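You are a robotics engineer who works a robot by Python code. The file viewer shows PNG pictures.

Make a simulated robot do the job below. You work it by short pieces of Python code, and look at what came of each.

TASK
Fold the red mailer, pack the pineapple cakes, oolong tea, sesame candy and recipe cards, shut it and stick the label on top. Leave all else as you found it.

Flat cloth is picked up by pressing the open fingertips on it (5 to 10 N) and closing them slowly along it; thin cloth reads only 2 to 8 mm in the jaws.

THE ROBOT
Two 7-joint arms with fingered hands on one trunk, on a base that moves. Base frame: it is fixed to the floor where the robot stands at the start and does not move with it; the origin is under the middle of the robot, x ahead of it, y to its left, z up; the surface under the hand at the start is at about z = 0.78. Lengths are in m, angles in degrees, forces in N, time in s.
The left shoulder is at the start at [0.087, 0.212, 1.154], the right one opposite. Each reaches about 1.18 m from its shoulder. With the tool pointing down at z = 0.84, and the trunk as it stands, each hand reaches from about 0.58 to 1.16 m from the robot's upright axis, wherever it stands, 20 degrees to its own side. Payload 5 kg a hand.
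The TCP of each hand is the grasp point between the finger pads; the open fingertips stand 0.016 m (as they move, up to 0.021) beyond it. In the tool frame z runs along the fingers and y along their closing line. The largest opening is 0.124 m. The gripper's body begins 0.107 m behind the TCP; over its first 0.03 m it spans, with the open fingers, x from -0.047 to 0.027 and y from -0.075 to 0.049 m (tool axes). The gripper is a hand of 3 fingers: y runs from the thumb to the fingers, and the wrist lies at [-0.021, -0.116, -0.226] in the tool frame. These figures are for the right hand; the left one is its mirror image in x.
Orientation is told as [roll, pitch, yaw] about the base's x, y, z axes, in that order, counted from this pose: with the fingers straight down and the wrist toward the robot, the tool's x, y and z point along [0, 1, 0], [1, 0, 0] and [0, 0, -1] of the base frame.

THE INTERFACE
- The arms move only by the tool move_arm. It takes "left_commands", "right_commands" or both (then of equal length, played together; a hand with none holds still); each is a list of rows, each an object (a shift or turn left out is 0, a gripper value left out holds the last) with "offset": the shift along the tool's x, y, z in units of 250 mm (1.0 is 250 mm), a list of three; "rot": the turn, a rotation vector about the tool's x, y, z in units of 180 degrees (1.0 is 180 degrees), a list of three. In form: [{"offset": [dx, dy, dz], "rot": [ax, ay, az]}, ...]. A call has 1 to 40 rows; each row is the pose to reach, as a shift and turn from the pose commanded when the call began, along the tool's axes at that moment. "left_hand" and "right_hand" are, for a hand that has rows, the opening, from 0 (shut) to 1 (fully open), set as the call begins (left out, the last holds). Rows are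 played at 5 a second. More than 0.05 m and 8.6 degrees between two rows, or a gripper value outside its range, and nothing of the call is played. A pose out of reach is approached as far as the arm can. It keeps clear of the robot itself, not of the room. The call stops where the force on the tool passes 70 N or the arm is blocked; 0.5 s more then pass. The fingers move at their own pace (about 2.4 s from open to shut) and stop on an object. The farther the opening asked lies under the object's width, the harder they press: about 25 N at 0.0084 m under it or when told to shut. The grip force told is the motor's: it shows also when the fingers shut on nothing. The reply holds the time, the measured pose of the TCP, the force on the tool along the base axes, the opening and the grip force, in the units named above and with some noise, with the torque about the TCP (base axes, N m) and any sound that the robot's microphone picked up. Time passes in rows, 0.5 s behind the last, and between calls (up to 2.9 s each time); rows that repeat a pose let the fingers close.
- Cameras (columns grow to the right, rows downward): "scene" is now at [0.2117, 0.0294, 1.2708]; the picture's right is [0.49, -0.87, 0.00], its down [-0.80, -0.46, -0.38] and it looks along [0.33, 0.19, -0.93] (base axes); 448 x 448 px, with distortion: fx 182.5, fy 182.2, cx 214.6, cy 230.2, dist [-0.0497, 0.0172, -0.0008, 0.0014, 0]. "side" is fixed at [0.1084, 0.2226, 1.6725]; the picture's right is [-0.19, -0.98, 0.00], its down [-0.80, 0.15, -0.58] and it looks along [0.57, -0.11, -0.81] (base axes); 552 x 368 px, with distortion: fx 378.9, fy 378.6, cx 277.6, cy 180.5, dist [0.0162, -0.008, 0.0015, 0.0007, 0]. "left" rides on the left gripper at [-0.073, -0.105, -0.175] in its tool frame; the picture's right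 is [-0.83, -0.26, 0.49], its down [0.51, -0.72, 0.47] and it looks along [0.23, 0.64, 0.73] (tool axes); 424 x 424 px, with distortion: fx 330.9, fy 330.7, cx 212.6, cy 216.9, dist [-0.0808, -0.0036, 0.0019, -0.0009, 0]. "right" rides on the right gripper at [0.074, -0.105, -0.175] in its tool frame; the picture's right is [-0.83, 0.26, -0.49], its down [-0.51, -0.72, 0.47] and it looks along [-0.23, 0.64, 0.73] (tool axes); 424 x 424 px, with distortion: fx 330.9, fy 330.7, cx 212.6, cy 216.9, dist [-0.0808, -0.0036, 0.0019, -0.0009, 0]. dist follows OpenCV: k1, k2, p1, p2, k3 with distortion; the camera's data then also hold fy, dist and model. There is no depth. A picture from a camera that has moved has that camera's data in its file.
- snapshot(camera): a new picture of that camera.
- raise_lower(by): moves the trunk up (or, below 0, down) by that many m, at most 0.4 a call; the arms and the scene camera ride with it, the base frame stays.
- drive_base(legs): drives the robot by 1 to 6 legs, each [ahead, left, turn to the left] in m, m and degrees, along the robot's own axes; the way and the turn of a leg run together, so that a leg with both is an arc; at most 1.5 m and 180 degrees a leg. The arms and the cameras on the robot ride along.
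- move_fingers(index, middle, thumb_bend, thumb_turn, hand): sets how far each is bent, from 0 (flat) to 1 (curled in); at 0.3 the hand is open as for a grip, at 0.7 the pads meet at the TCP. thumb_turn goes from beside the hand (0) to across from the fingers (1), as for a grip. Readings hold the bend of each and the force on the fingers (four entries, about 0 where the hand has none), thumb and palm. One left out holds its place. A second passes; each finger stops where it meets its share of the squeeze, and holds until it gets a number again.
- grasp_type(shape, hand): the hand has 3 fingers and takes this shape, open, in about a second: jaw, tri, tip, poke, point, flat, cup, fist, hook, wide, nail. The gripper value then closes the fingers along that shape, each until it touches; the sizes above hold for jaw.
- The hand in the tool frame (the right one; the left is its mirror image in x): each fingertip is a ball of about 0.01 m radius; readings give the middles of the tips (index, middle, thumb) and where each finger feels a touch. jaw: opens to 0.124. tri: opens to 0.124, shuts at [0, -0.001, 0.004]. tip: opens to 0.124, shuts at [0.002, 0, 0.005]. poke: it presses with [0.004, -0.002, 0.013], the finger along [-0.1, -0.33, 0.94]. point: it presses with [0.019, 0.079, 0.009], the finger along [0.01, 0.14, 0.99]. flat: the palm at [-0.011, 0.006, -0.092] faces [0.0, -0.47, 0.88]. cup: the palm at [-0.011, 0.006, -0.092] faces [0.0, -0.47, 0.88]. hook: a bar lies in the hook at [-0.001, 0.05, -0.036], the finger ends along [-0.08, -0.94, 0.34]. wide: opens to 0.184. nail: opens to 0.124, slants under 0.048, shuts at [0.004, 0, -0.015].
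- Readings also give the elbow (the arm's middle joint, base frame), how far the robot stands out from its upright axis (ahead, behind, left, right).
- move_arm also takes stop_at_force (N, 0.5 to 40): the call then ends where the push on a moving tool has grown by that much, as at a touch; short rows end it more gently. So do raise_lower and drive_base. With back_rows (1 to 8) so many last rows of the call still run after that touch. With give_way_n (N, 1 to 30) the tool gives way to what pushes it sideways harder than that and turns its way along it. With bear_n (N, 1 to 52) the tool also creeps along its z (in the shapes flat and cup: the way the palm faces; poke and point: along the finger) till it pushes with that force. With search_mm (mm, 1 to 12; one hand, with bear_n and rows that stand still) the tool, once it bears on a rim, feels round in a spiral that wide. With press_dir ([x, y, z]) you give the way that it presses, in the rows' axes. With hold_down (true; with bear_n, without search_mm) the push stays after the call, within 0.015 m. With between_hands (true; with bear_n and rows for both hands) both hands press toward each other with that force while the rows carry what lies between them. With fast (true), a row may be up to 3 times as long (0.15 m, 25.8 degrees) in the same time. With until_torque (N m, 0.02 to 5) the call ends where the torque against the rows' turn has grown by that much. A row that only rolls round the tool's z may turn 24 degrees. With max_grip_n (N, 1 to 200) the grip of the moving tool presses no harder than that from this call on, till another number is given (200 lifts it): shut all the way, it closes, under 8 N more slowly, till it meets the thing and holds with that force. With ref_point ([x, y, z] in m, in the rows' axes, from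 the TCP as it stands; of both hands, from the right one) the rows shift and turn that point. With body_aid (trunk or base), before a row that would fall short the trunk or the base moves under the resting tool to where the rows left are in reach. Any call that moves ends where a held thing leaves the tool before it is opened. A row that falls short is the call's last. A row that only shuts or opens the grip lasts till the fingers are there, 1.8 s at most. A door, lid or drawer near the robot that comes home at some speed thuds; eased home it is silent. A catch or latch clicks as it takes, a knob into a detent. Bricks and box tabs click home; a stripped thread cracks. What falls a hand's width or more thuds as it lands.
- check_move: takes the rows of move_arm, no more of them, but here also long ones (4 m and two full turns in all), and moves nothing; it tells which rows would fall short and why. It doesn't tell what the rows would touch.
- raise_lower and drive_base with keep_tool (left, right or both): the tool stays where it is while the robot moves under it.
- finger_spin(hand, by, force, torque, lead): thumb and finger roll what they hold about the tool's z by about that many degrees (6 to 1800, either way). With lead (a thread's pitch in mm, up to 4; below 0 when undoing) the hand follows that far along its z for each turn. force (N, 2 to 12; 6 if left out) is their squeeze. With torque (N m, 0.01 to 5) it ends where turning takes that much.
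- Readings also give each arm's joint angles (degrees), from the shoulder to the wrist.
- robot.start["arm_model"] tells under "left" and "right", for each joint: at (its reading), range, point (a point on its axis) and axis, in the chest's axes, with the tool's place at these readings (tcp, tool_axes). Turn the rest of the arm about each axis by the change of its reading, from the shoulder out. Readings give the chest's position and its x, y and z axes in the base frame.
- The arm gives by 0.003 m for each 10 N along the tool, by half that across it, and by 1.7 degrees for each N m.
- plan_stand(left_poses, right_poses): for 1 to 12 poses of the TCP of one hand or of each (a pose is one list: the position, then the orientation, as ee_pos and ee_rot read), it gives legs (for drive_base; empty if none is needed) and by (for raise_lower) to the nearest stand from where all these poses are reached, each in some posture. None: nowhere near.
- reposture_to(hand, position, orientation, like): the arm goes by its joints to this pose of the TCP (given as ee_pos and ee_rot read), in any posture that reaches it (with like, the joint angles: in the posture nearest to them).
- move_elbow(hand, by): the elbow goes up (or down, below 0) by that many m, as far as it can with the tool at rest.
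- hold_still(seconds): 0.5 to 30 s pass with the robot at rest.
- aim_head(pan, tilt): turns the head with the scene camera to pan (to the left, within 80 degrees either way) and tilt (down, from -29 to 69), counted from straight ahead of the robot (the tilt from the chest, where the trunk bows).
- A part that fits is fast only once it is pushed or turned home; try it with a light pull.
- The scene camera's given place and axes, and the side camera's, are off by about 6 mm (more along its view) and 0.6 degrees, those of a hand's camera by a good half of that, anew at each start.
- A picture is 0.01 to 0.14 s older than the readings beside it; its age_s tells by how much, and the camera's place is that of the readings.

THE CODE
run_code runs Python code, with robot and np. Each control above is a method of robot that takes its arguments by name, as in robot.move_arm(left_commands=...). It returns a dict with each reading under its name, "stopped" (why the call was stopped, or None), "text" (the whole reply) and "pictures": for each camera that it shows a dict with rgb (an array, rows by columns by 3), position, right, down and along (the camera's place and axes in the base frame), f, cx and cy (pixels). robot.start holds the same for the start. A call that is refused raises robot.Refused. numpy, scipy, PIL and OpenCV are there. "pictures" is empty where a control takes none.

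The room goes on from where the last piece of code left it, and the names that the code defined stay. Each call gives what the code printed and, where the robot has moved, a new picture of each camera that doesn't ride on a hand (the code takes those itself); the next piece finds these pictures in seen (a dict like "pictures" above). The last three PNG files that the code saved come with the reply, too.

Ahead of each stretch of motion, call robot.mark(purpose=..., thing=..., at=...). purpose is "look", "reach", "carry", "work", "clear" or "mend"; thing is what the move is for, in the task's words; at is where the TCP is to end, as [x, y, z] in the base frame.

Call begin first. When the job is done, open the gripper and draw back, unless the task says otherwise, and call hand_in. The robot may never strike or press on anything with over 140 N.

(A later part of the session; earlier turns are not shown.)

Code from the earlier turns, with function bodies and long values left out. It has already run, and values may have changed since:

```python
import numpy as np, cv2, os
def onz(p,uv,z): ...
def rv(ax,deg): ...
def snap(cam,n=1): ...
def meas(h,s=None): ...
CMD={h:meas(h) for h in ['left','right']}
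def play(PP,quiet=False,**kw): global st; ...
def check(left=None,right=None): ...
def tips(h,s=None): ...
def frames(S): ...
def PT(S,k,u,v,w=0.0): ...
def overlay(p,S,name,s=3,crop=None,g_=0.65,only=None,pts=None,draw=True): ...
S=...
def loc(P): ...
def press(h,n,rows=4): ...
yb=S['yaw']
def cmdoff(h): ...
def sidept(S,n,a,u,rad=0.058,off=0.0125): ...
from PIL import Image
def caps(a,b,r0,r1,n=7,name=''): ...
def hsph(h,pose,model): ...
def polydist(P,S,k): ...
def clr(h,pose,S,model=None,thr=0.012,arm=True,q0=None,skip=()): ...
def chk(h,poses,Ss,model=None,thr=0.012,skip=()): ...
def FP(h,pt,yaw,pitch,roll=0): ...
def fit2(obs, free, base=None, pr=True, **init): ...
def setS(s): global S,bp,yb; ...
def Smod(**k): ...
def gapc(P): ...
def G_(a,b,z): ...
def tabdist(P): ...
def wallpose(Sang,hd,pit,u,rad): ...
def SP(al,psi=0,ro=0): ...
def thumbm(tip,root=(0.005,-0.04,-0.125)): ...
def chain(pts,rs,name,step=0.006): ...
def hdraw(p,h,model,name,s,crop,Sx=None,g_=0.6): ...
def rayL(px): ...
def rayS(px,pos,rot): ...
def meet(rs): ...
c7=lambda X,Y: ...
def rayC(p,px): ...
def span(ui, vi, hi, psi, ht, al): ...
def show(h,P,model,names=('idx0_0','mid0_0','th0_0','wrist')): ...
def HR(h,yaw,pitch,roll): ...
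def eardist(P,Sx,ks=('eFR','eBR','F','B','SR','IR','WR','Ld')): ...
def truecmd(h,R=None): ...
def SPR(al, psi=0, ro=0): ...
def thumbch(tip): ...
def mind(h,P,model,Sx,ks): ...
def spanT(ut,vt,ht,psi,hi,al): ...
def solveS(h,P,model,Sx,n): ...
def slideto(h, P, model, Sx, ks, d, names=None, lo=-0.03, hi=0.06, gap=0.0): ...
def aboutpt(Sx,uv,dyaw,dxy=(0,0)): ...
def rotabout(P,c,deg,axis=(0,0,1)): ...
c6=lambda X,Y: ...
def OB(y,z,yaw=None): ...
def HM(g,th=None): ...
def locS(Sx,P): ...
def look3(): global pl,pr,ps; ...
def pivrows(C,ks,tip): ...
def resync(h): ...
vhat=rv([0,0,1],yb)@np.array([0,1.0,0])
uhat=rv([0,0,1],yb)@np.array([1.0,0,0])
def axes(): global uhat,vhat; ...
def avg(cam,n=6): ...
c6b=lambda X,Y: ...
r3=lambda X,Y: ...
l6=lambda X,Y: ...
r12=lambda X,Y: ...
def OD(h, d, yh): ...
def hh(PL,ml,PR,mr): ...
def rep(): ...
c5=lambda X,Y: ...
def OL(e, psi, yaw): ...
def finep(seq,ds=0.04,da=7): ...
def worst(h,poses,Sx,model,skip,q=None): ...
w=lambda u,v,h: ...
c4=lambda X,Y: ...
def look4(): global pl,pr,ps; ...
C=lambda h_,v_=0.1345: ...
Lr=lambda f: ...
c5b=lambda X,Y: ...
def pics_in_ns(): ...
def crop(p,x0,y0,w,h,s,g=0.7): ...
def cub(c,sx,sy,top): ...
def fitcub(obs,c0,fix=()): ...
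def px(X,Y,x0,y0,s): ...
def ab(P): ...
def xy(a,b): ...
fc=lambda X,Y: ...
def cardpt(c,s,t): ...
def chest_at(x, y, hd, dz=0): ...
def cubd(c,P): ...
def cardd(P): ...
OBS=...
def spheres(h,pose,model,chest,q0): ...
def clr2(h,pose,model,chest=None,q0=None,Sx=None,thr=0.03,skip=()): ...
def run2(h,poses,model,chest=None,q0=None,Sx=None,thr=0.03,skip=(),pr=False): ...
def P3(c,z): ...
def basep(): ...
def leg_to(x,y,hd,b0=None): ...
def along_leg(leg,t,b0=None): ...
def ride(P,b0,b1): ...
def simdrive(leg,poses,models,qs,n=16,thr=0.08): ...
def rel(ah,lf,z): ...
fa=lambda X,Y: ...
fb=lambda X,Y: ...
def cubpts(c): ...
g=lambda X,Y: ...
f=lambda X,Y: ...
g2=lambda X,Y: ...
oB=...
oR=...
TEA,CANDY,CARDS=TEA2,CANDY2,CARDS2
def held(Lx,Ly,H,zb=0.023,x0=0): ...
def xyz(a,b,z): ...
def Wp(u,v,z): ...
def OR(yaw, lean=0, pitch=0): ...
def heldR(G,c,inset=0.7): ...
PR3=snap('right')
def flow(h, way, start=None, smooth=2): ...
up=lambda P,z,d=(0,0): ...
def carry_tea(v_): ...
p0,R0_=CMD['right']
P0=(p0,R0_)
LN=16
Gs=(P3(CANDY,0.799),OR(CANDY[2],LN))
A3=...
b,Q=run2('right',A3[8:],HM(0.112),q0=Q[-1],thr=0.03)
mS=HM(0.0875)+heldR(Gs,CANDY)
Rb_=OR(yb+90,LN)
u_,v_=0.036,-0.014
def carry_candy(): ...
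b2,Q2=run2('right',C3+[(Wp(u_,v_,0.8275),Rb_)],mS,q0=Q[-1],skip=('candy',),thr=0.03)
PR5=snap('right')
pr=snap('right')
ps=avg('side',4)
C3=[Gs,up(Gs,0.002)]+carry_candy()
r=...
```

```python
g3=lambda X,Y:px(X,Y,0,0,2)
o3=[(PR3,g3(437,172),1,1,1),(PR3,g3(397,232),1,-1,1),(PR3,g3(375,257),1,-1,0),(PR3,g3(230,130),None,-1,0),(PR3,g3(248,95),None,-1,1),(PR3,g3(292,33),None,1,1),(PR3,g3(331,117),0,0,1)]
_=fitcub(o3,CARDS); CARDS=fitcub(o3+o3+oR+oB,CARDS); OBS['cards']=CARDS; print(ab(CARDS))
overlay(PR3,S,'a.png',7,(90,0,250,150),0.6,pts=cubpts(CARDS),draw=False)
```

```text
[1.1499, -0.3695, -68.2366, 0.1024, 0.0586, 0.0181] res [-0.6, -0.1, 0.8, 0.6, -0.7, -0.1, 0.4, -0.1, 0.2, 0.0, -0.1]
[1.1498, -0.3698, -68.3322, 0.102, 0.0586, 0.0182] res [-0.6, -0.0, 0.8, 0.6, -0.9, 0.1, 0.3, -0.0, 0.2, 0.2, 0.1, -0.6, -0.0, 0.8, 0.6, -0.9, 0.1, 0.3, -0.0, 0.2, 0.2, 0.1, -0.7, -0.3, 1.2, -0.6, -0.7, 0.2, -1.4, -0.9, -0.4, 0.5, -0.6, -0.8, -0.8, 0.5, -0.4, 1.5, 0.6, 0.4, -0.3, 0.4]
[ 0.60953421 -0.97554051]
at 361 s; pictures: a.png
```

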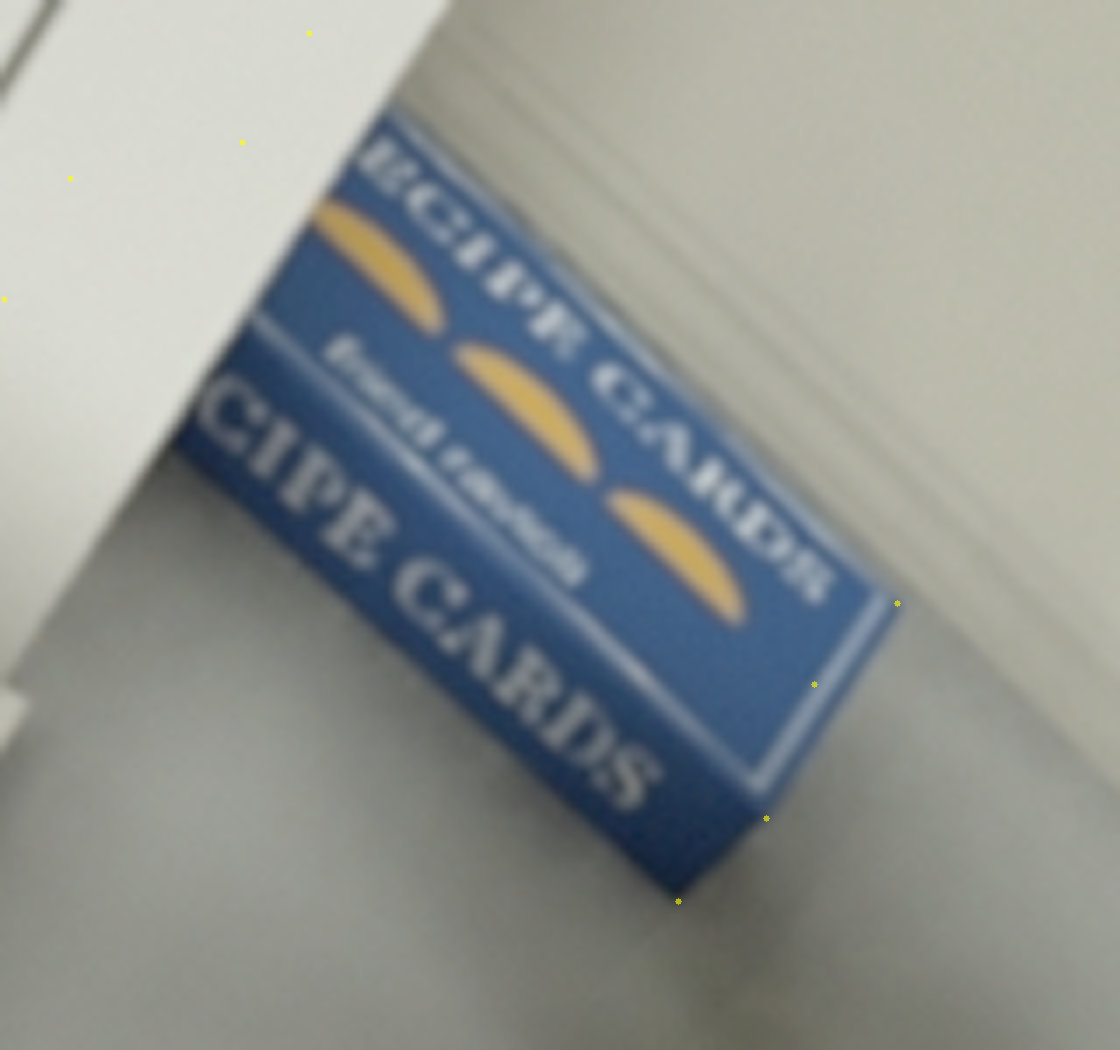

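```python
resync('right'); p0,R0_=CMD['right']; P0=(p0,R0_); print(p0,meas('right')[0])
OBS['candy']=[*Wp(0.036,-0.016,0)[:2],yb+90,0.0875,0.051,0.02,0.809]
LN=12; yk=CARDS[2]+180
Gk=(P3(CARDS,0.798),OR(yk,LN,1))
def way_in(Gk):
    return flow('right',[(up(P0,0.001),2),((p0+[0,0,0.065]-0.015*uhat,R0_),0.022),((Wp(-0.01,-0.09,0.92),R0_),0.035),((Wp(0.0,-0.27,0.925),OR(97,14)),0.044),((xyz(0.17,-1.0,0.925),OR(92,LN)),0.046),((xyz(0.34,-1.15,0.91),OR(92,LN)),0.044),((xyz(0.53,-1.14,0.885),OR(yk-6,LN)),0.04),((xyz(0.605,-1.05,0.868),Gk[1]),0.03),(up(Gk,0.05),0.025)])
A4=way_in(Gk)
b,Q=run2('right',A4[:7],HM(0.10),thr=0.03); print(len(A4),b)
b,Q=run2('right',A4[7:]+[up(Gk,0.025),Gk],HM(0.124),q0=Q[-1],thr=0.05); print(b); print(Q[::3].round()); print(Q[-1].round())
check(right=A4[::2]+[Gk])
```

```text
[ 0.53939528 -0.01568563  0.82989136] [ 0.5409 -0.016   0.8303]
38 {'tea': ('idx0_0', 0.006, 0), 'candy': ('th0_1', 0.004, 0), 'cake': ('th0_0', 0.01, 0), 'B': ('mid0_0', 0.028, 0), 'WR': ('ball', 0.024, 0), 'TR': ('th0_0', 0.029, 5), 'IR': ('th0_0', 0.029, 5)}
{'SR': ('idx0_0', 0.043, 2), 'TR': ('idx0_0', 0.041, 2), 'eFR': ('idx0_0', 0.049, 2), 'IR': ('idx0_0', 0.041, 2), 'cards': ('th0_2', 0.008, 32), 'table': ('idx0_0', 0.002, 32)}
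[[ 80.  17. -90. 110.  29. -72.  40.]
 [ 78.  31. -91. 127.  27. -74.  43.]
 [ 76.  49. -92. 138.  26. -67.  41.]
 [ 76.  70. -94. 141.  29. -52.  34.]
 [ 78.  88. -96. 138.  40. -36.  18.]
 [ 79.  92. -94. 126.  66. -27. -10.]
 [ 80.  90. -92. 110.  95. -27. -42.]
 [ 81.  79. -90.  89. 116. -36. -69.]
 [ 81.  65. -86.  68. 125. -47. -84.]
 [ 82.  54. -85.  55. 126. -52. -90.]
 [ 83.  47. -86.  51. 125. -50. -88.]]
[ 79.  44. -84.  45. 127. -49. -93.]
right : every row is in reach
right fingertips at the last pose, as now bent (base frame): [[1.128, -0.328, 0.791], [1.149, -0.318, 0.796], [1.172, -0.418, 0.792]]
at 361 s; pictures: scene, side
```

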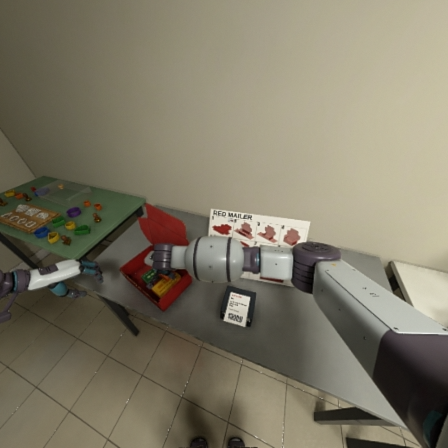

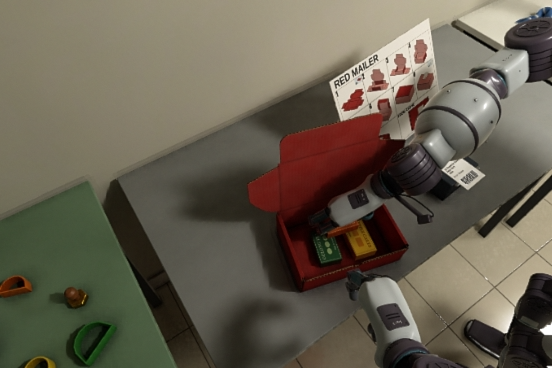

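```python
b,Q=run2('right',A4,HM(0.124),thr=0.02); print(b)
robot.mark(purpose='reach',thing='recipe cards',at=Gk[0].round(3).tolist())
r=play({'right':A4},right_hand=1.0)
PR6=avg('right',3)
overlay(PR6,S,'c.png',2.5,None,0.6,pts=cubpts(CARDS),draw=False)
ps=avg('side',4); overlay(ps,S,'a.png',4,(230,20,552,310),0.55,draw=False)
```

```text
{'tea': ('idx0_0', 0.006, 0), 'candy': ('th0_2', 0.014, 0), 'cake': ('th0_0', 0.011, 0)}
t 369.1 stopped: None
right pos [1.1506, -0.3682, 0.8466] rot [-11.9, -1.0, 111.7] F [0.3, -0.4, 0.7] T [-0.02, -0.03, 0.03] gap 0.1178 gf 0.0 ff [0.0, 0.0, 0.0, 0.0, 0.1, 0.0] 
   q [81.6, 46.5, -84.4, 49.8, 123.9, -50.4, -87.9] elbow [0.8644, -0.7709, 1.2159]
  >> right joints allow a turn about the tool's z of: [30.0, -30.0]
at 374 s; pictures: scene, side, c.png, a.png
```

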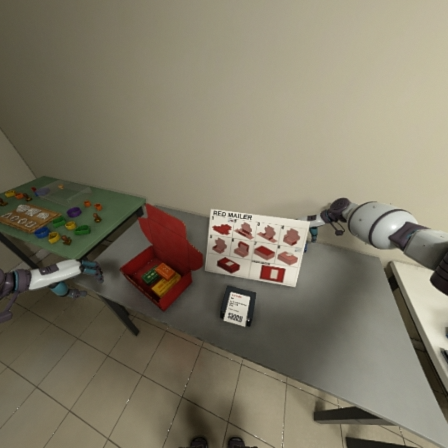

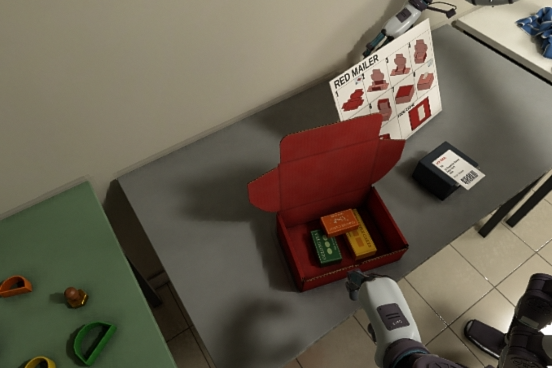

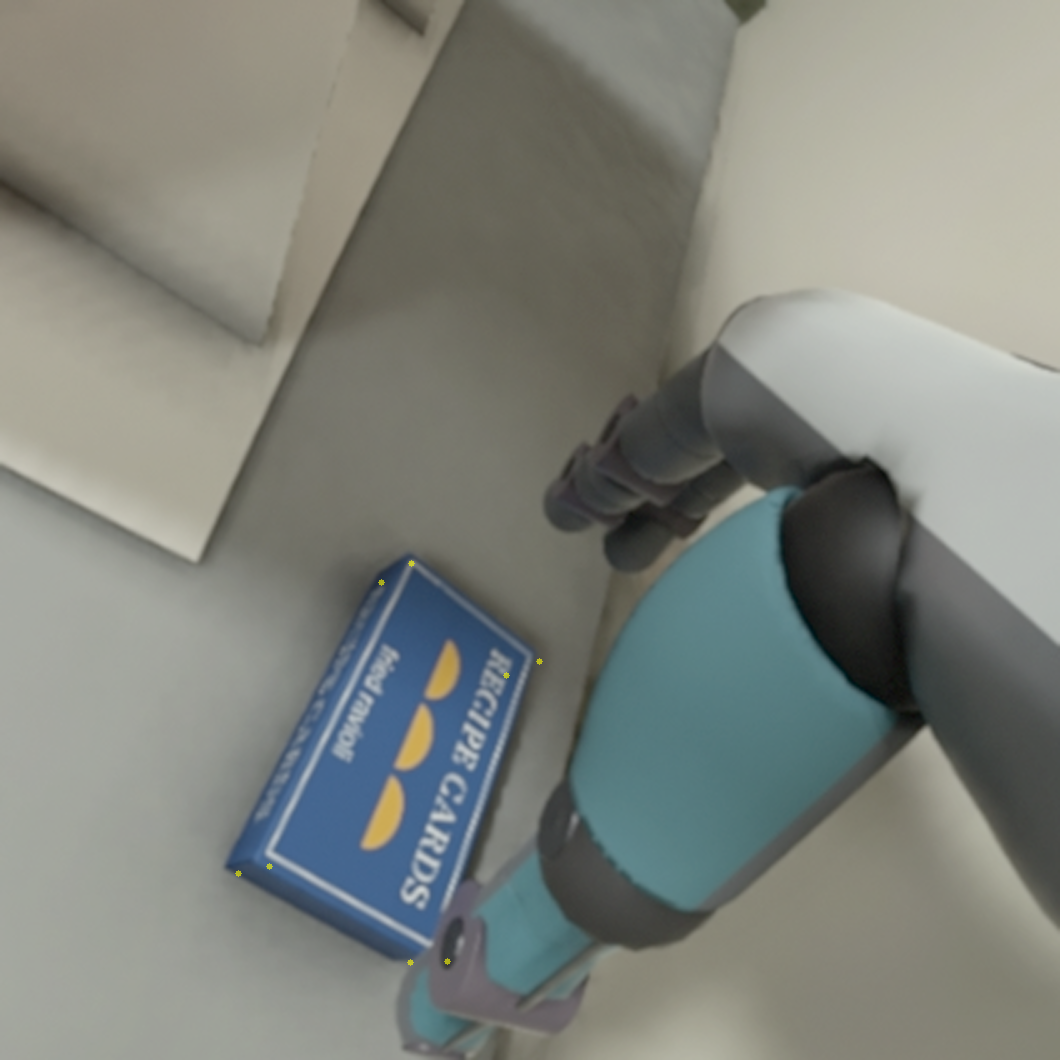

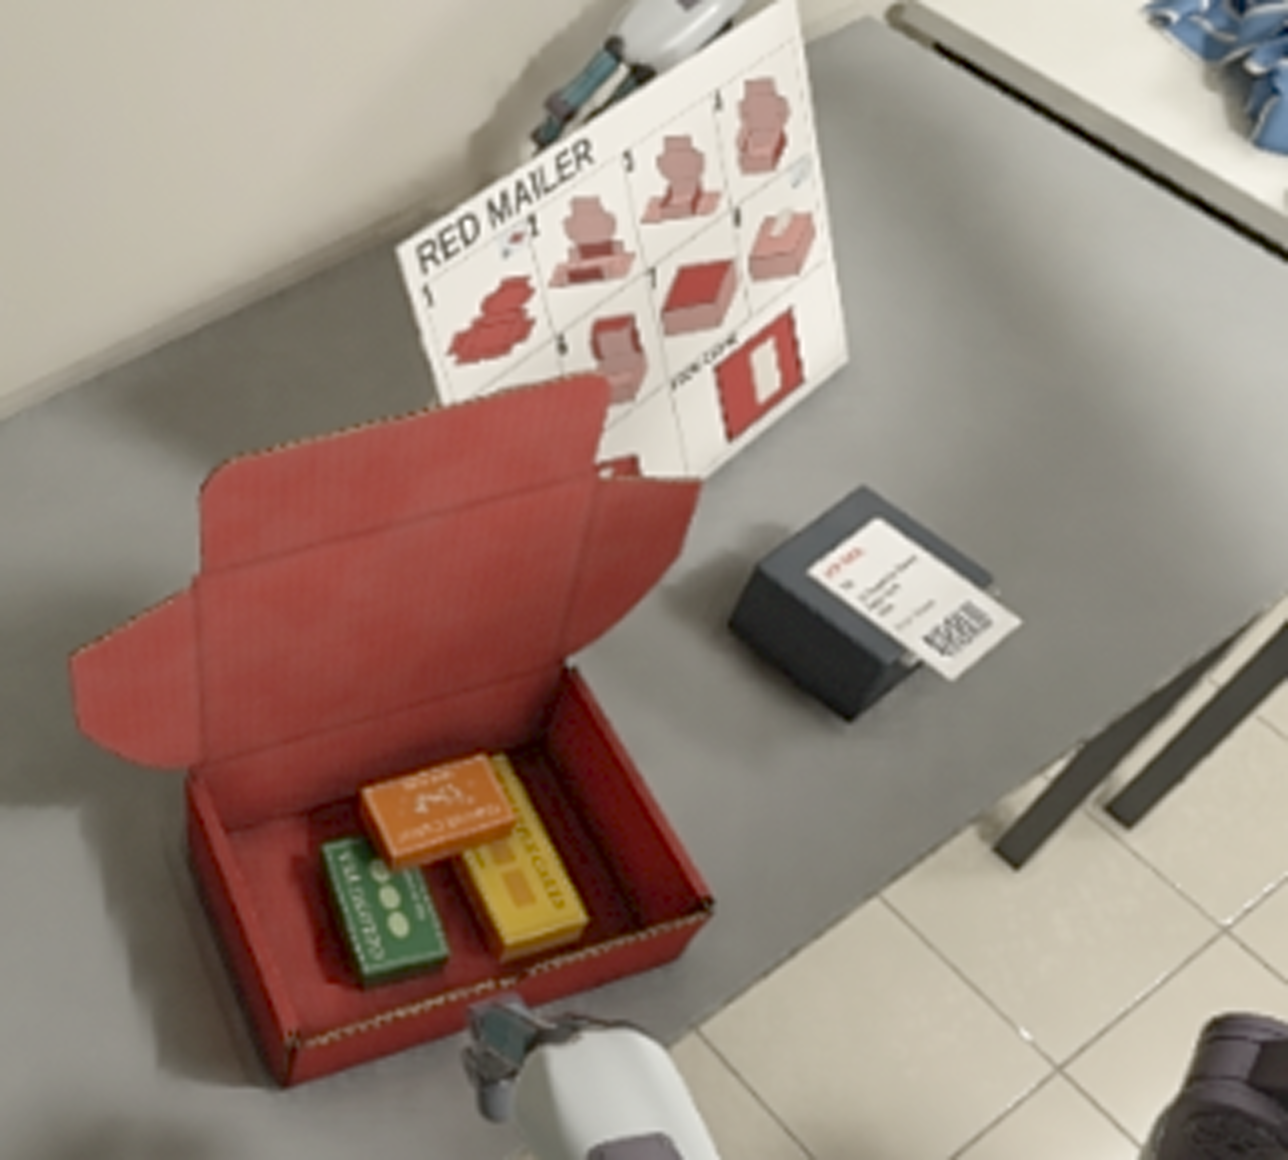

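```python
g6=lambda X,Y:px(X,Y,0,0,2.5)
CARDS=fitcub([(PR6,g6(410,553),-1,-1,1),(PR6,g6(538,655),-1,1,1),(PR6,g6(258,858),1,-1,1),(PR6,g6(225,866),1,-1,0),(PR6,g6(378,572),-1,-1,0),(PR6,g6(402,962),1,1,0),(PR6,g6(415,736),0,0,1)],CARDS); OBS['cards']=CARDS
off=meas('right')[0]-CMD['right'][0]; print(off)
yk=CARDS[2]+180; Rk=OR(yk,LN,0); Gk=(P3(CARDS,0.798)+Rk[:,0]*[1,1,0]*0.002-off*0.7,Rk)
assert np.linalg.norm(Gk[0][:2]-CMD['right'][0][:2])<0.008
r=play({'right':flow('right',[(up(Gk,0.025),1),(up(Gk,0.004),2),(Gk,1)])})
assert not r['stopped'] and abs(r['right_ft_force'][2])<4
r=play({'right':[Gk]},right_hand=0.0,max_grip_n=12)
print(tips('right').round(4),r['right_touch'])
pr=snap('right'); Image.fromarray(crop(pr,0,0,424,424,2)).save('c.png')
```

```text
[1.1468, -0.3698, -69.151, 0.1048, 0.0592, 0.018] res [-0.7, -0.2, -0.5, -0.3, -1.0, 0.2, 0.4, -0.2, 0.2, -0.2, -0.6, -0.6, 2.3, 1.2]
[ 0.0008145   0.00155034 -0.0014    ]
t 377.3 stopped: None
right pos [1.147, -0.3692, 0.7971] rot [-11.7, 0.0, 111.2] F [0.0, 0.1, 0.2] T [0.01, 0.01, 0.0] gap 0.1178 gf 0.1 ff [0.0, 0.1, 0.0, 0.0, 0.1, 0.1] 
   q [79.1, 44.0, -84.9, 46.1, 125.1, -48.5, -90.6] elbow [0.8551, -0.7554, 1.1876]
  >> right joints allow a turn about the tool's z of: [30.0, -30.0]
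t 379.1 stopped: None
right pos [1.1471, -0.3695, 0.7968] rot [-11.7, 0.1, 111.2] F [-0.6, -0.5, -0.3] T [0.03, 0.04, 0.01] gap 0.1007 gf 11.6 ff [3.9, 1.7, 0.0, 0.0, 5.6, 0.1] 
   q [79.1, 44.0, -84.9, 46.1, 125.0, -48.5, -90.6] elbow [0.8551, -0.7554, 1.1876]
  >> right joints allow a turn about the tool's z of: [30.0, -30.0]
[[ 1.1208 -0.3188  0.7905]
 [ 1.1428 -0.31    0.7948]
 [ 1.171  -0.4299  0.7933]] [[0.0091, 0.0501, 0.0061], [-0.0148, 0.0489, 0.0053], [0.001, -0.0568, -0.0013]]
at 379 s; pictures: scene, side, c.png
```

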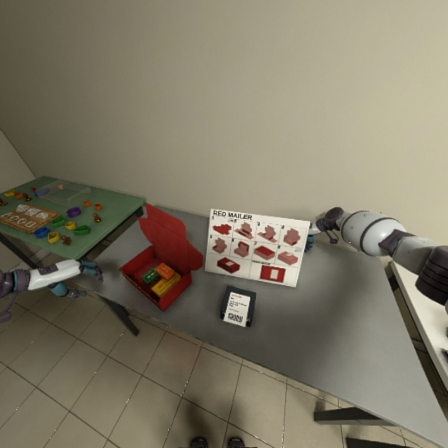

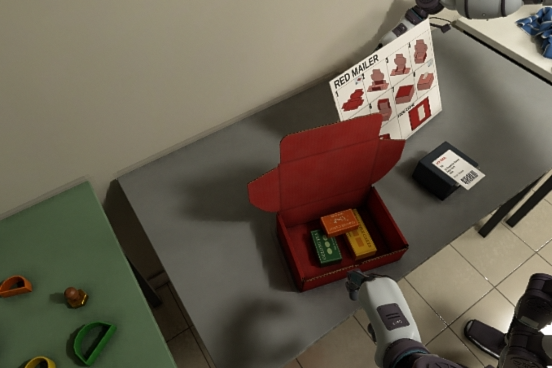

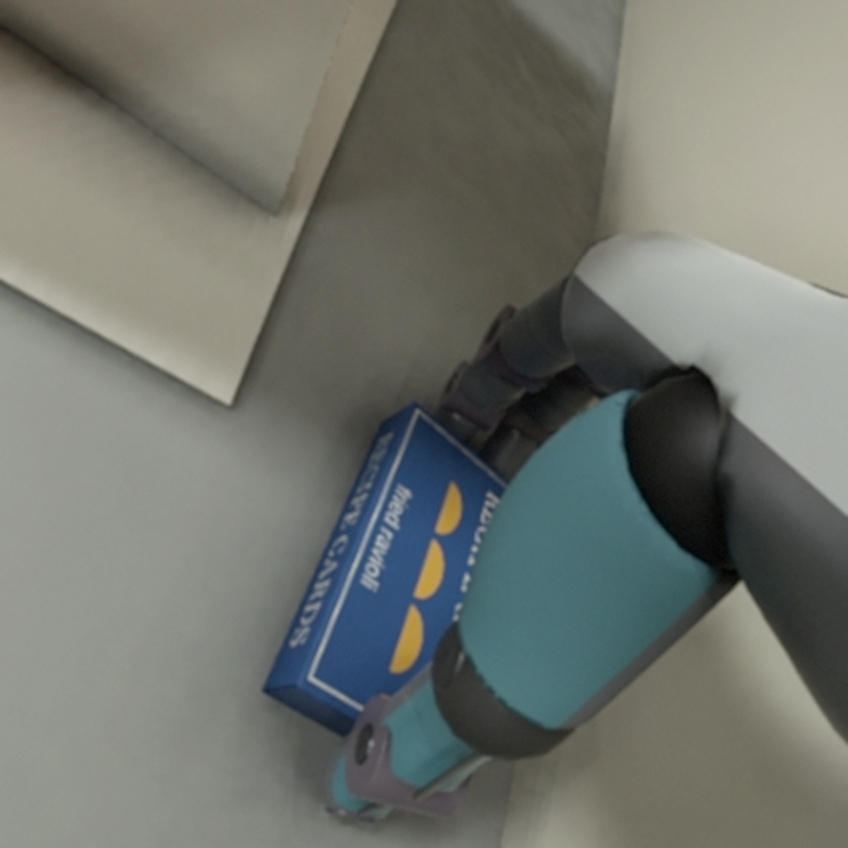

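```python
f=lambda X,Y:px(X,Y,230,20,4)
cs=[np.ravel(loc(np.ravel(onz(ps,f(*u),0.829)))).round(4) for u in((360,790),(488,752),(518,822),(393,857))]; print(cs)
mK=HM(0.104)+heldR(Gk,CARDS); Rb_=OR(yb+90,LN); u_,v_=(cs[2][0]+cs[3][0])/2-0.0296-0.005-0.002,-0.008; print(u_)
C4=flow('right',[(up(Gk,0.001),1),(up(Gk,0.008),1),(up(Gk,0.045),0.018),((xyz(0.60,-1.06,0.868),Gk[1]),0.03),((xyz(0.53,-1.14,0.885),OR(yk-6,LN)),0.036),((xyz(0.34,-1.15,0.91),OR(92,LN)),0.042),((xyz(0.17,-1.0,0.925),OR(92,LN)),0.044),((Wp(-0.01,-0.27,0.925),OR(97,LN)),0.046),((Wp(u_,v_-0.03,0.915),Rb_),0.042),((Wp(u_,v_,0.88),Rb_),0.022),((Wp(u_,v_,0.842),Rb_),0.02),((Wp(u_,v_,0.833),Rb_),1)])
b2,Q2=run2('right',C4+[(Wp(u_,v_,0.827),Rb_)],mK,skip=('cards',),thr=0.04); print(len(C4),b2,Q2[-1].round())
print(min(hh(CMD['left'],HM(0.04),P,mK) for P in C4))
```

```text
[array([0.066, 0.023, 0.046]), array([ 0.066, -0.066,  0.047]), array([ 0.013, -0.061,  0.046]), array([0.015, 0.022, 0.046])]
-0.022600000000000002
40 {'foot': ('pack', 0.039, 0), 'table': ('pack', 0.004, 0), 'SR': ('pack', 0.03, 33), 'TR': ('pack', 0.029, 33), 'IR': ('pack', 0.03, 33), 'eFR': ('pack', 0.033, 33), 'eBR': ('pack', 0.039, 33), 'candy': ('pack', -0.002, 39), 'F': ('idx2_2', 0.031, 40), 'tea': ('pack', -0.0, 40), 'cake': ('pack', 0.0, 40), 'WR': ('ball', 0.03, 40), 'base': ('pack', 0.024, 40)} [ 77.   7. -94.  90.  30. -59.  39.]
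(0.088, 'idx1_2', 'idx2_8')
at 379 s; pictures: none, as the robot has not moved
```

```python
u_=-0.024
C4=flow('right',[(up(Gk,0.001),1),(up(Gk,0.008),1),(up(Gk,0.045),0.018),((xyz(0.60,-1.06,0.868),Gk[1]),0.03),((xyz(0.53,-1.14,0.885),OR(yk-6,LN)),0.036),((xyz(0.34,-1.15,0.91),OR(92,LN)),0.042),((xyz(0.17,-1.0,0.925),OR(92,LN)),0.044),((Wp(-0.01,-0.27,0.925),OR(97,LN)),0.046),((Wp(u_,v_-0.03,0.915),Rb_),0.042),((Wp(u_,v_,0.88),Rb_),0.022),((Wp(u_,v_,0.842),Rb_),0.02),((Wp(u_,v_,0.834),Rb_),1)])
robot.mark(purpose='carry',thing='recipe cards',at=Wp(u_,v_,0.828).round(3).tolist())
r=play({'right':C4})
if not r['stopped'] and r['right_ft_force'][2]<2:
    r=play({'right':[(Wp(u_,v_,z),Rb_) for z in(0.830,0.827,0.8245)]},stop_at_force=2.5)
look4()
```

```text
t 387.6 stopped: None
right pos [0.48, -0.0169, 0.8345] rot [-11.7, 0.0, 97.5] F [-0.4, -0.1, -0.2] T [-0.01, -0.01, -0.02] gap 0.1 gf 11.6 ff [7.4, 4.3, 0.1, 0.1, 11.7, 0.0] 
   q [76.7, 7.4, -92.8, 90.7, 30.4, -60.0, 38.1] elbow [0.7247, -0.4923, 1.1191]
  >> right joints allow a turn about the tool's z of: [90.0, -140.0]
t 388.9 stopped: stopped in row 3 (right hand): the force on the tool changed by as much as was asked; the commanded pose now lies on the row's line, as far along as the tool got
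right pos [0.4804, -0.0174, 0.8287] rot [-11.7, -0.1, 97.5] F [0.1, 0.0, 0.1] T [0.07, 0.01, 0.0] gap 0.0999 gf 12.4 ff [7.3, 4.5, 0.0, 0.0, 11.9, 0.0] 
   q [76.2, 7.4, -92.8, 90.3, 29.9, -59.6, 38.0] elbow [0.7236, -0.4927, 1.1162]
  >> right joints allow a turn about the tool's z of: [90.0, -140.0]
  >> stopped in row 3 (right hand): the force on the tool changed by as much as was asked; the commanded pose now lies on the row's line, as far along as the tool got
at 389 s; pictures: scene, side, a.png, c.png
```

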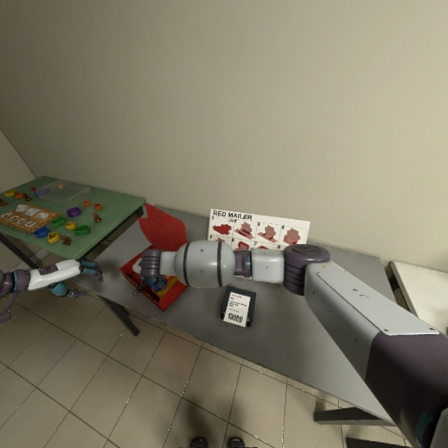

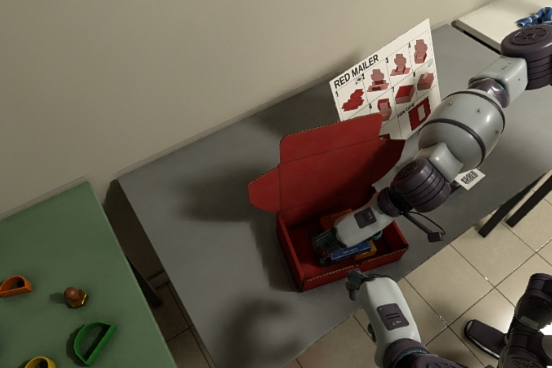

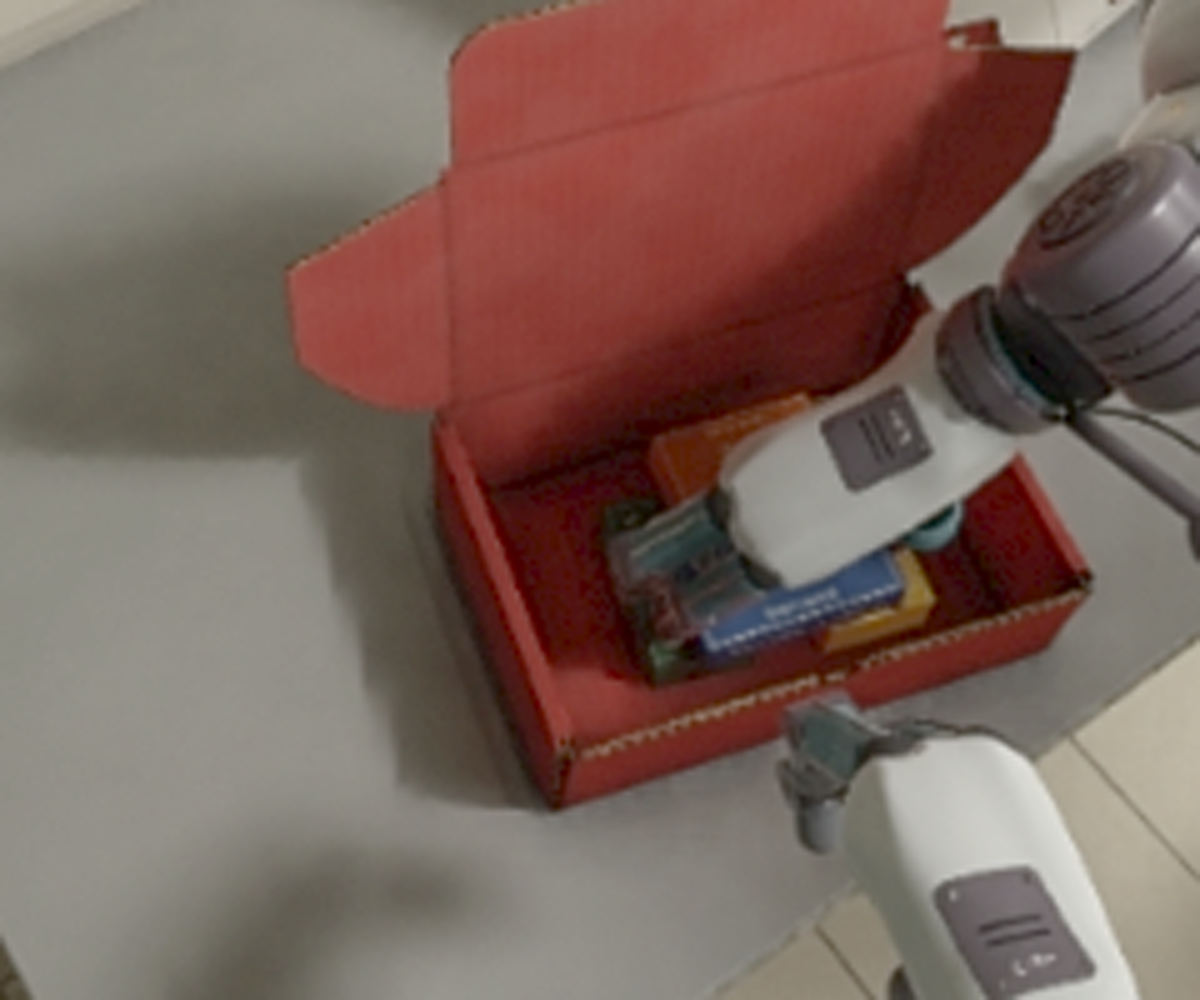

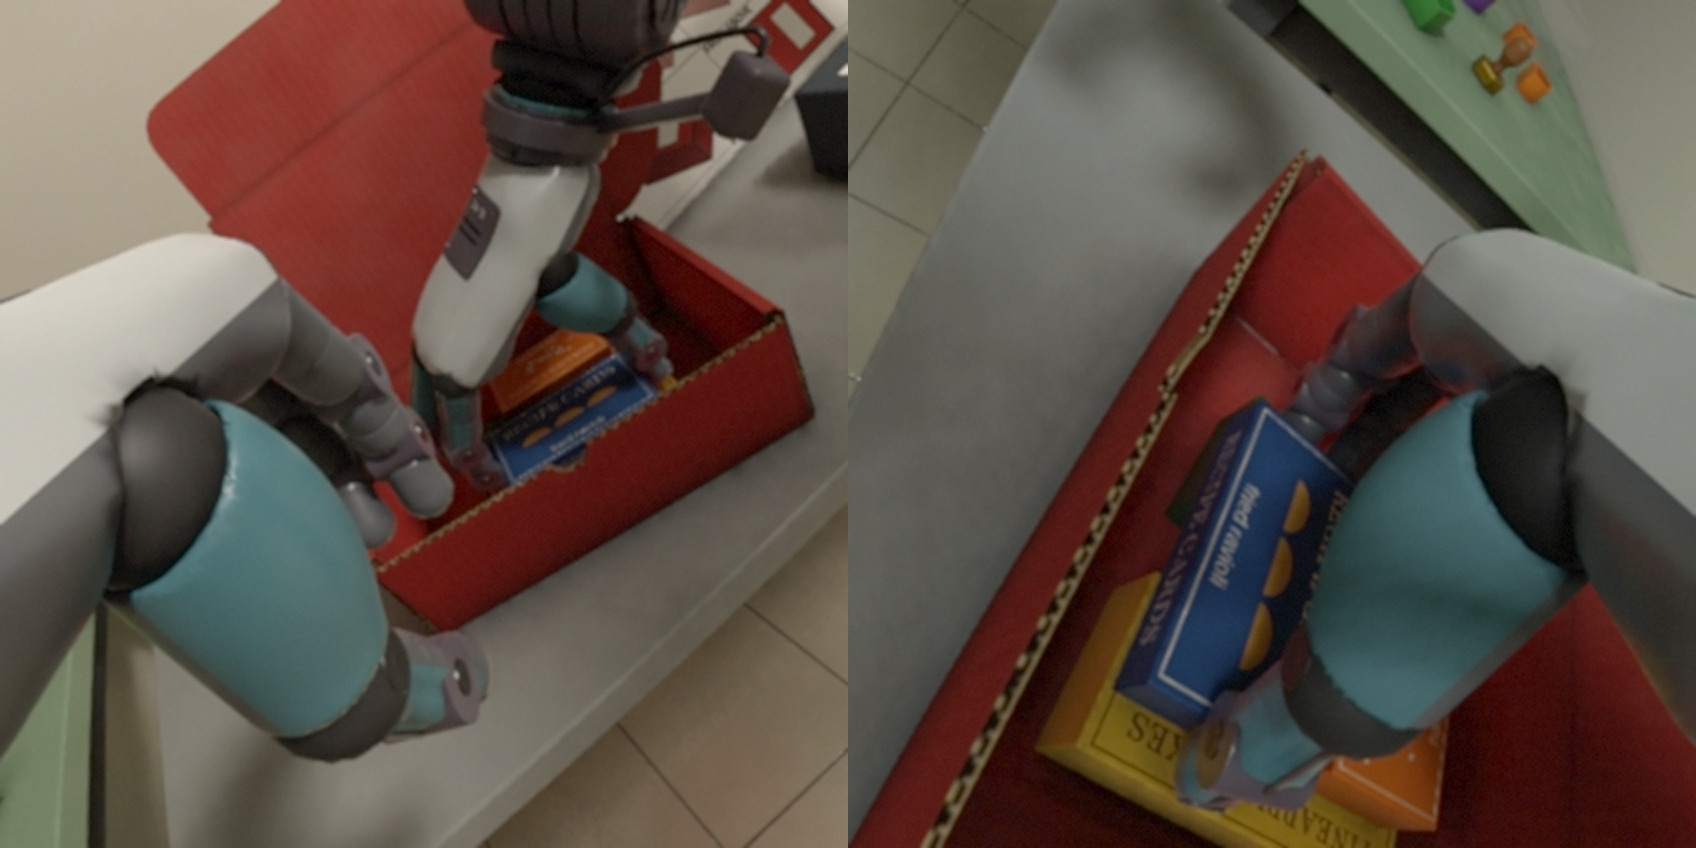

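```python
OBS['cards']=[*Wp(-0.022,-0.011,0)[:2],yb+90,0.105,0.059,0.018,0.809]
SG={'left':1,'right':-1}; WG={'left':'WL','right':'WR'}
def Sm(base=None,**kw):
    s=dict(S if base is None else base)
    if 'Wg' in kw: s['WL']=s['WR']=kw.pop('Wg')
    if 'al' in kw: s.update({k:v for k,v in kw.items() if k!='al'}); s['Ld']=180-kw['al']-s['B']; return s
    s.update(kw); return s
def Rpan(Sx,k,s,tilt):
    # fingers on the outer face, hand from the side, raised by tilt
    t=np.radians(tilt); y=np.array([0,0,-1.0]); z=np.array([-np.sin(t),-s*np.cos(t),0])
    return frames(Sx)[k][0]@np.column_stack([np.cross(y,z),y,z])
def tipl(h,which,gap):
    yt=gap/2+0.0095; m=-SG[h]
    return np.array({'i':[0.009*m,yt,0.0045],'m':[-0.016*m,yt,0.0045],'t':[0,-yt-0.001,0.003]}[which])
def atp(P,R,l): return (P-R@l,R)
def tuck_pinch(h,T,tilt=40,d=0.045,vv=0.088,base=None):
    Sx=Sm(base,Tk=T); R=Rpan(Sx,'Tk',SG[h],tilt); return atp(PT(Sx,'Tk',0.339+d,SG[h]*vv),R,np.array([0,0,0.004]))
def tuck_push(h,T,psi,gap,tilt=40,d=0.052,vv=0.082,base=None,which='i'):
    Sx=Sm(base,Tk=T); R=Rpan(Sm(base,Tk=psi),'Tk',SG[h],tilt); return atp(PT(Sx,'Tk',0.339+d,SG[h]*vv,-0.0105),R,tipl(h,which,gap))
def wing_pinch(h,phi,tilt=30,d=0.055,ul=0.118,base=None):
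    Sx=Sm(base,Wg=phi); R=Rpan(Sx,WG[h],SG[h],tilt); return atp(PT(Sx,WG[h],0.1696+ul,SG[h]*(0.1195+d)),R,np.array([0,0,0.004]))
def Rside(h,psi,tilt,lean=0):
    s=SG[h]; t=np.radians(tilt); return rv([0,0,1],s*psi)@rv(vhat,-lean)@OB([1,0,0],[0,-s*np.cos(t),-np.sin(t)])
def wing_push(h,Sx,R,gap,d,ul):
    return atp(PT(Sx,WG[h],0.1696+ul,SG[h]*(0.1195+d),-0.0105),R,tipl(h,'i',gap))
for dist in (0.62,0.70):
  STAND2=(*Wp(-dist,0,0)[:2],yb); ch=chest_at(*STAND2); print(dist,ab(STAND2).round(2))
  for h in('left','right'):
    q=np.array([70,60,-70,100,20,-45,40.])
    seq=[('tk0',tuck_pinch(h,0),Sm(),0.003),('tk35',tuck_pinch(h,35),Sm(Tk=35),0.003),('tk70',tuck_pinch(h,70),Sm(Tk=70),0.003),('tk110',tuck_push(h,110,65,0.04),Sm(Tk=110),0.04)] if h=='right' else []
    seq+=[('w%d'%p,wing_pinch(h,p),Sm(Tk=53,Wg=p),0.003) for p in(0,22,45,65)]
    seq+=[('p85',wing_push(h,Sm(Wg=85),Rside(h,40,35),0.04,0.046,0.126),Sm(Tk=53,Wg=85),0.04),('p100',wing_push(h,Sm(Wg=100),Rside(h,0,45),0.04,0.04,0.126),Sm(Tk=53,Wg=100),0.04)]
    seq+=[('a%d'%a,wing_push(h,Sm(Wg=100,al=a),Rside(h,-15,t),0.04,0.04,0.126),Sm(Tk=53,Wg=100,al=a),0.04) for a,t in((70,50),(50,55),(34,55))]
    for n,P,Sx,g in seq:
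        b,q,e=clr2(h,P,HM(g),ch,q,Sx,0.015); print(' ',h,n,q.round().astype(int),'ERR' if e>0.002 else '',b)
for p in(45,55,65,72): print(p,hh(wing_pinch('left',p),HM(0.003),wing_pinch('right',p),HM(0.003)))
```

```text
0.62 [-0.45 -0.23]
  left w0 [ 60  59 -62  98 104 -24  33]  {'WL': ('idx0_0', -0.0)}
  left w22 [ 45  59 -48 114  32 -31 106]  {'WL': ('mid0_0', -0.0)}
  left w45 [ 33  47 -38 124   3 -61 126]  {'WL': ('mid0_0', -0.0)}
  left w65 [ 33  34 -41 126 -16 -86 132]  {'WL': ('idx0_0', -0.0)}
  left p85 [ 34  47 -42 128  -1 -62 123]  {'WL': ('idx0_0', -0.001)}
  left p100 [ 61  62 -65 115  57 -31  71]  {'Ld': ('idx0_4', 0.013), 'WL': ('idx0_0', -0.001)}
  left a70 [ 67  65 -72 114  80 -29  41]  {'Ld': ('idx1_2', 0.001), 'WL': ('idx0_4', -0.003)}
  left a50 [ 64  66 -74 118  65 -30  50]  {'Ld': ('idx1_2', -0.002), 'WL': ('idx0_4', -0.004)}
  left a34 [ 61  66 -75 118  61 -27  51]  {'Ld': ('idx1_2', -0.001), 'WL': ('idx0_4', -0.004), 'SL': ('mid0_0', 0.011), 'TL': ('mid0_0', 0.011)}
  right tk0 [ 69  52 -59 106  72 -41  65]  {'Tk': ('mid0_0', -0.0)}
  right tk35 [ 47  53 -46 115  28 -17  73]  {'Tk': ('mid0_0', -0.0)}
  right tk70 [ 25  37 -26 108   1  14  60]  {'Tk': ('mid0_0', -0.0)}
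  right tk110 [ 21  38 -26 108   1  13  60]  {'Tk': ('mid0_1', -0.009)}
  right w0 [ 112   55 -134   98   50   14  109]  {'WR': ('mid0_0', -0.0)}
  right w22 [ 61  64 -69 114  22 -27 124]  {'WR': ('idx0_0', -0.0)}
  right w45 [ 50  56 -59 124   1 -61 142]  {'WR': ('mid0_0', -0.0)}
  right w65 [ 48  44 -60 126 -10 -90 148]  {'WR': ('mid0_0', -0.0)}
  right p85 [ 50  55 -62 128  -2 -62 139]  {'WR': ('idx0_0', -0.001)}
  right p100 [ 80  64 -88 115  51 -23  84]  {'Ld': ('idx0_4', 0.013), 'WR': ('idx0_0', -0.001)}
  right a70 [  92   65 -103  114   82  -18   45]  {'Ld': ('idx1_2', 0.001), 'WR': ('idx0_4', -0.003)}
  right a50 [  88   66 -102  118   61  -21   61]  {'Ld': ('idx1_2', -0.002), 'WR': ('idx0_4', -0.004)}
  right a34 [  83   66 -102  118   54  -19   65]  {'Ld': ('idx1_2', -0.001), 'WR': ('idx0_4', -0.004), 'SR': ('mid0_0', 0.011), 'TR': ('mid0_0', 0.011)}
0.7 [-0.52 -0.21]
  left w0 [ 64  50 -59  84 108 -31  26]  {'WL': ('idx0_0', -0.0)}
  left w22 [ 56  54 -56 102  40 -28 100]  {'WL': ('mid0_0', -0.0)}
  left w45 [ 43  44 -43 113   6 -57 124]  {'WL': ('mid0_0', -0.0)}
  left w65 [ 42  33 -44 115 -12 -82 133]  {'WL': ('idx0_0', -0.0)}
  left p85 [ 43  44 -46 117   4 -58 122]  {'WL': ('idx0_0', -0.001)}
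  left p100 [ 72  57 -73 103  68 -28  62]  {'Ld': ('idx0_4', 0.013), 'WL': ('idx0_0', -0.001)}
  left a70 [ 74  58 -77 102  90 -30  31]  {'Ld': ('idx1_2', 0.001), 'WL': ('idx0_4', -0.003)}
  left a50 [ 73  60 -80 107  77 -29  40]  {'Ld': ('idx1_2', -0.002), 'WL': ('idx0_4', -0.004)}
  left a34 [ 71  60 -81 107  74 -26  41]  {'Ld': ('idx1_2', -0.001), 'WL': ('idx0_4', -0.004), 'SL': ('mid0_0', 0.011), 'TL': ('mid0_0', 0.011)}
  right tk0 [ 73  45 -59  92  79 -43  55]  {'Tk': ('mid0_0', -0.0)}
  right tk35 [ 56  48 -51 103  44 -14  58]  {'Tk': ('mid0_0', -0.0)}
  right tk70 [ 39  39 -38  97  21  18  45]  {'Tk': ('mid0_0', -0.0)}
  right tk110 [ 35  40 -38  97  22  17  45]  {'Tk': ('mid0_1', -0.009)}
  right w0 [ 114   44 -139   84   50   21  118]  {'WR': ('mid0_0', -0.0)}
  right w22 [ 71  58 -76 102  30 -23 118]  {'WR': ('idx0_0', -0.0)}
  right w45 [ 58  52 -63 113   6 -56 140]  {'WR': ('mid0_0', -0.0)}
  right w65 [ 56  41 -62 115  -5 -84 148]  {'WR': ('mid0_0', -0.0)}
  right p85 [ 58  51 -65 117   2 -57 137]  {'WR': ('idx0_0', -0.001)}
  right p100 [  93   57 -100  103   64  -17   76]  {'Ld': ('idx0_4', 0.013), 'WR': ('idx0_0', -0.001)}
  right a70 [  97   58 -108  102  104  -17   27]  {'Ld': ('idx1_2', 0.001), 'WR': ('idx0_4', -0.003)}
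  right a50 [ 102   57 -117  107   79  -13   50]  {'Ld': ('idx1_2', -0.002), 'WR': ('idx0_4', -0.004)}
  right a34 [  98   58 -116  107   71  -12   55]  {'Ld': ('idx1_2', -0.001), 'WR': ('idx0_4', -0.004), 'SR': ('mid0_0', 0.011), 'TR': ('mid0_0', 0.011)}
45 (0.281, 'th0_0', 'th0_0')
55 (0.221, 'cam', 'cam')
65 (0.148, 'wrist', 'wrist')
72 (0.078, 'wrist', 'wrist')
at 389 s; pictures: none, as the robot has not moved
```

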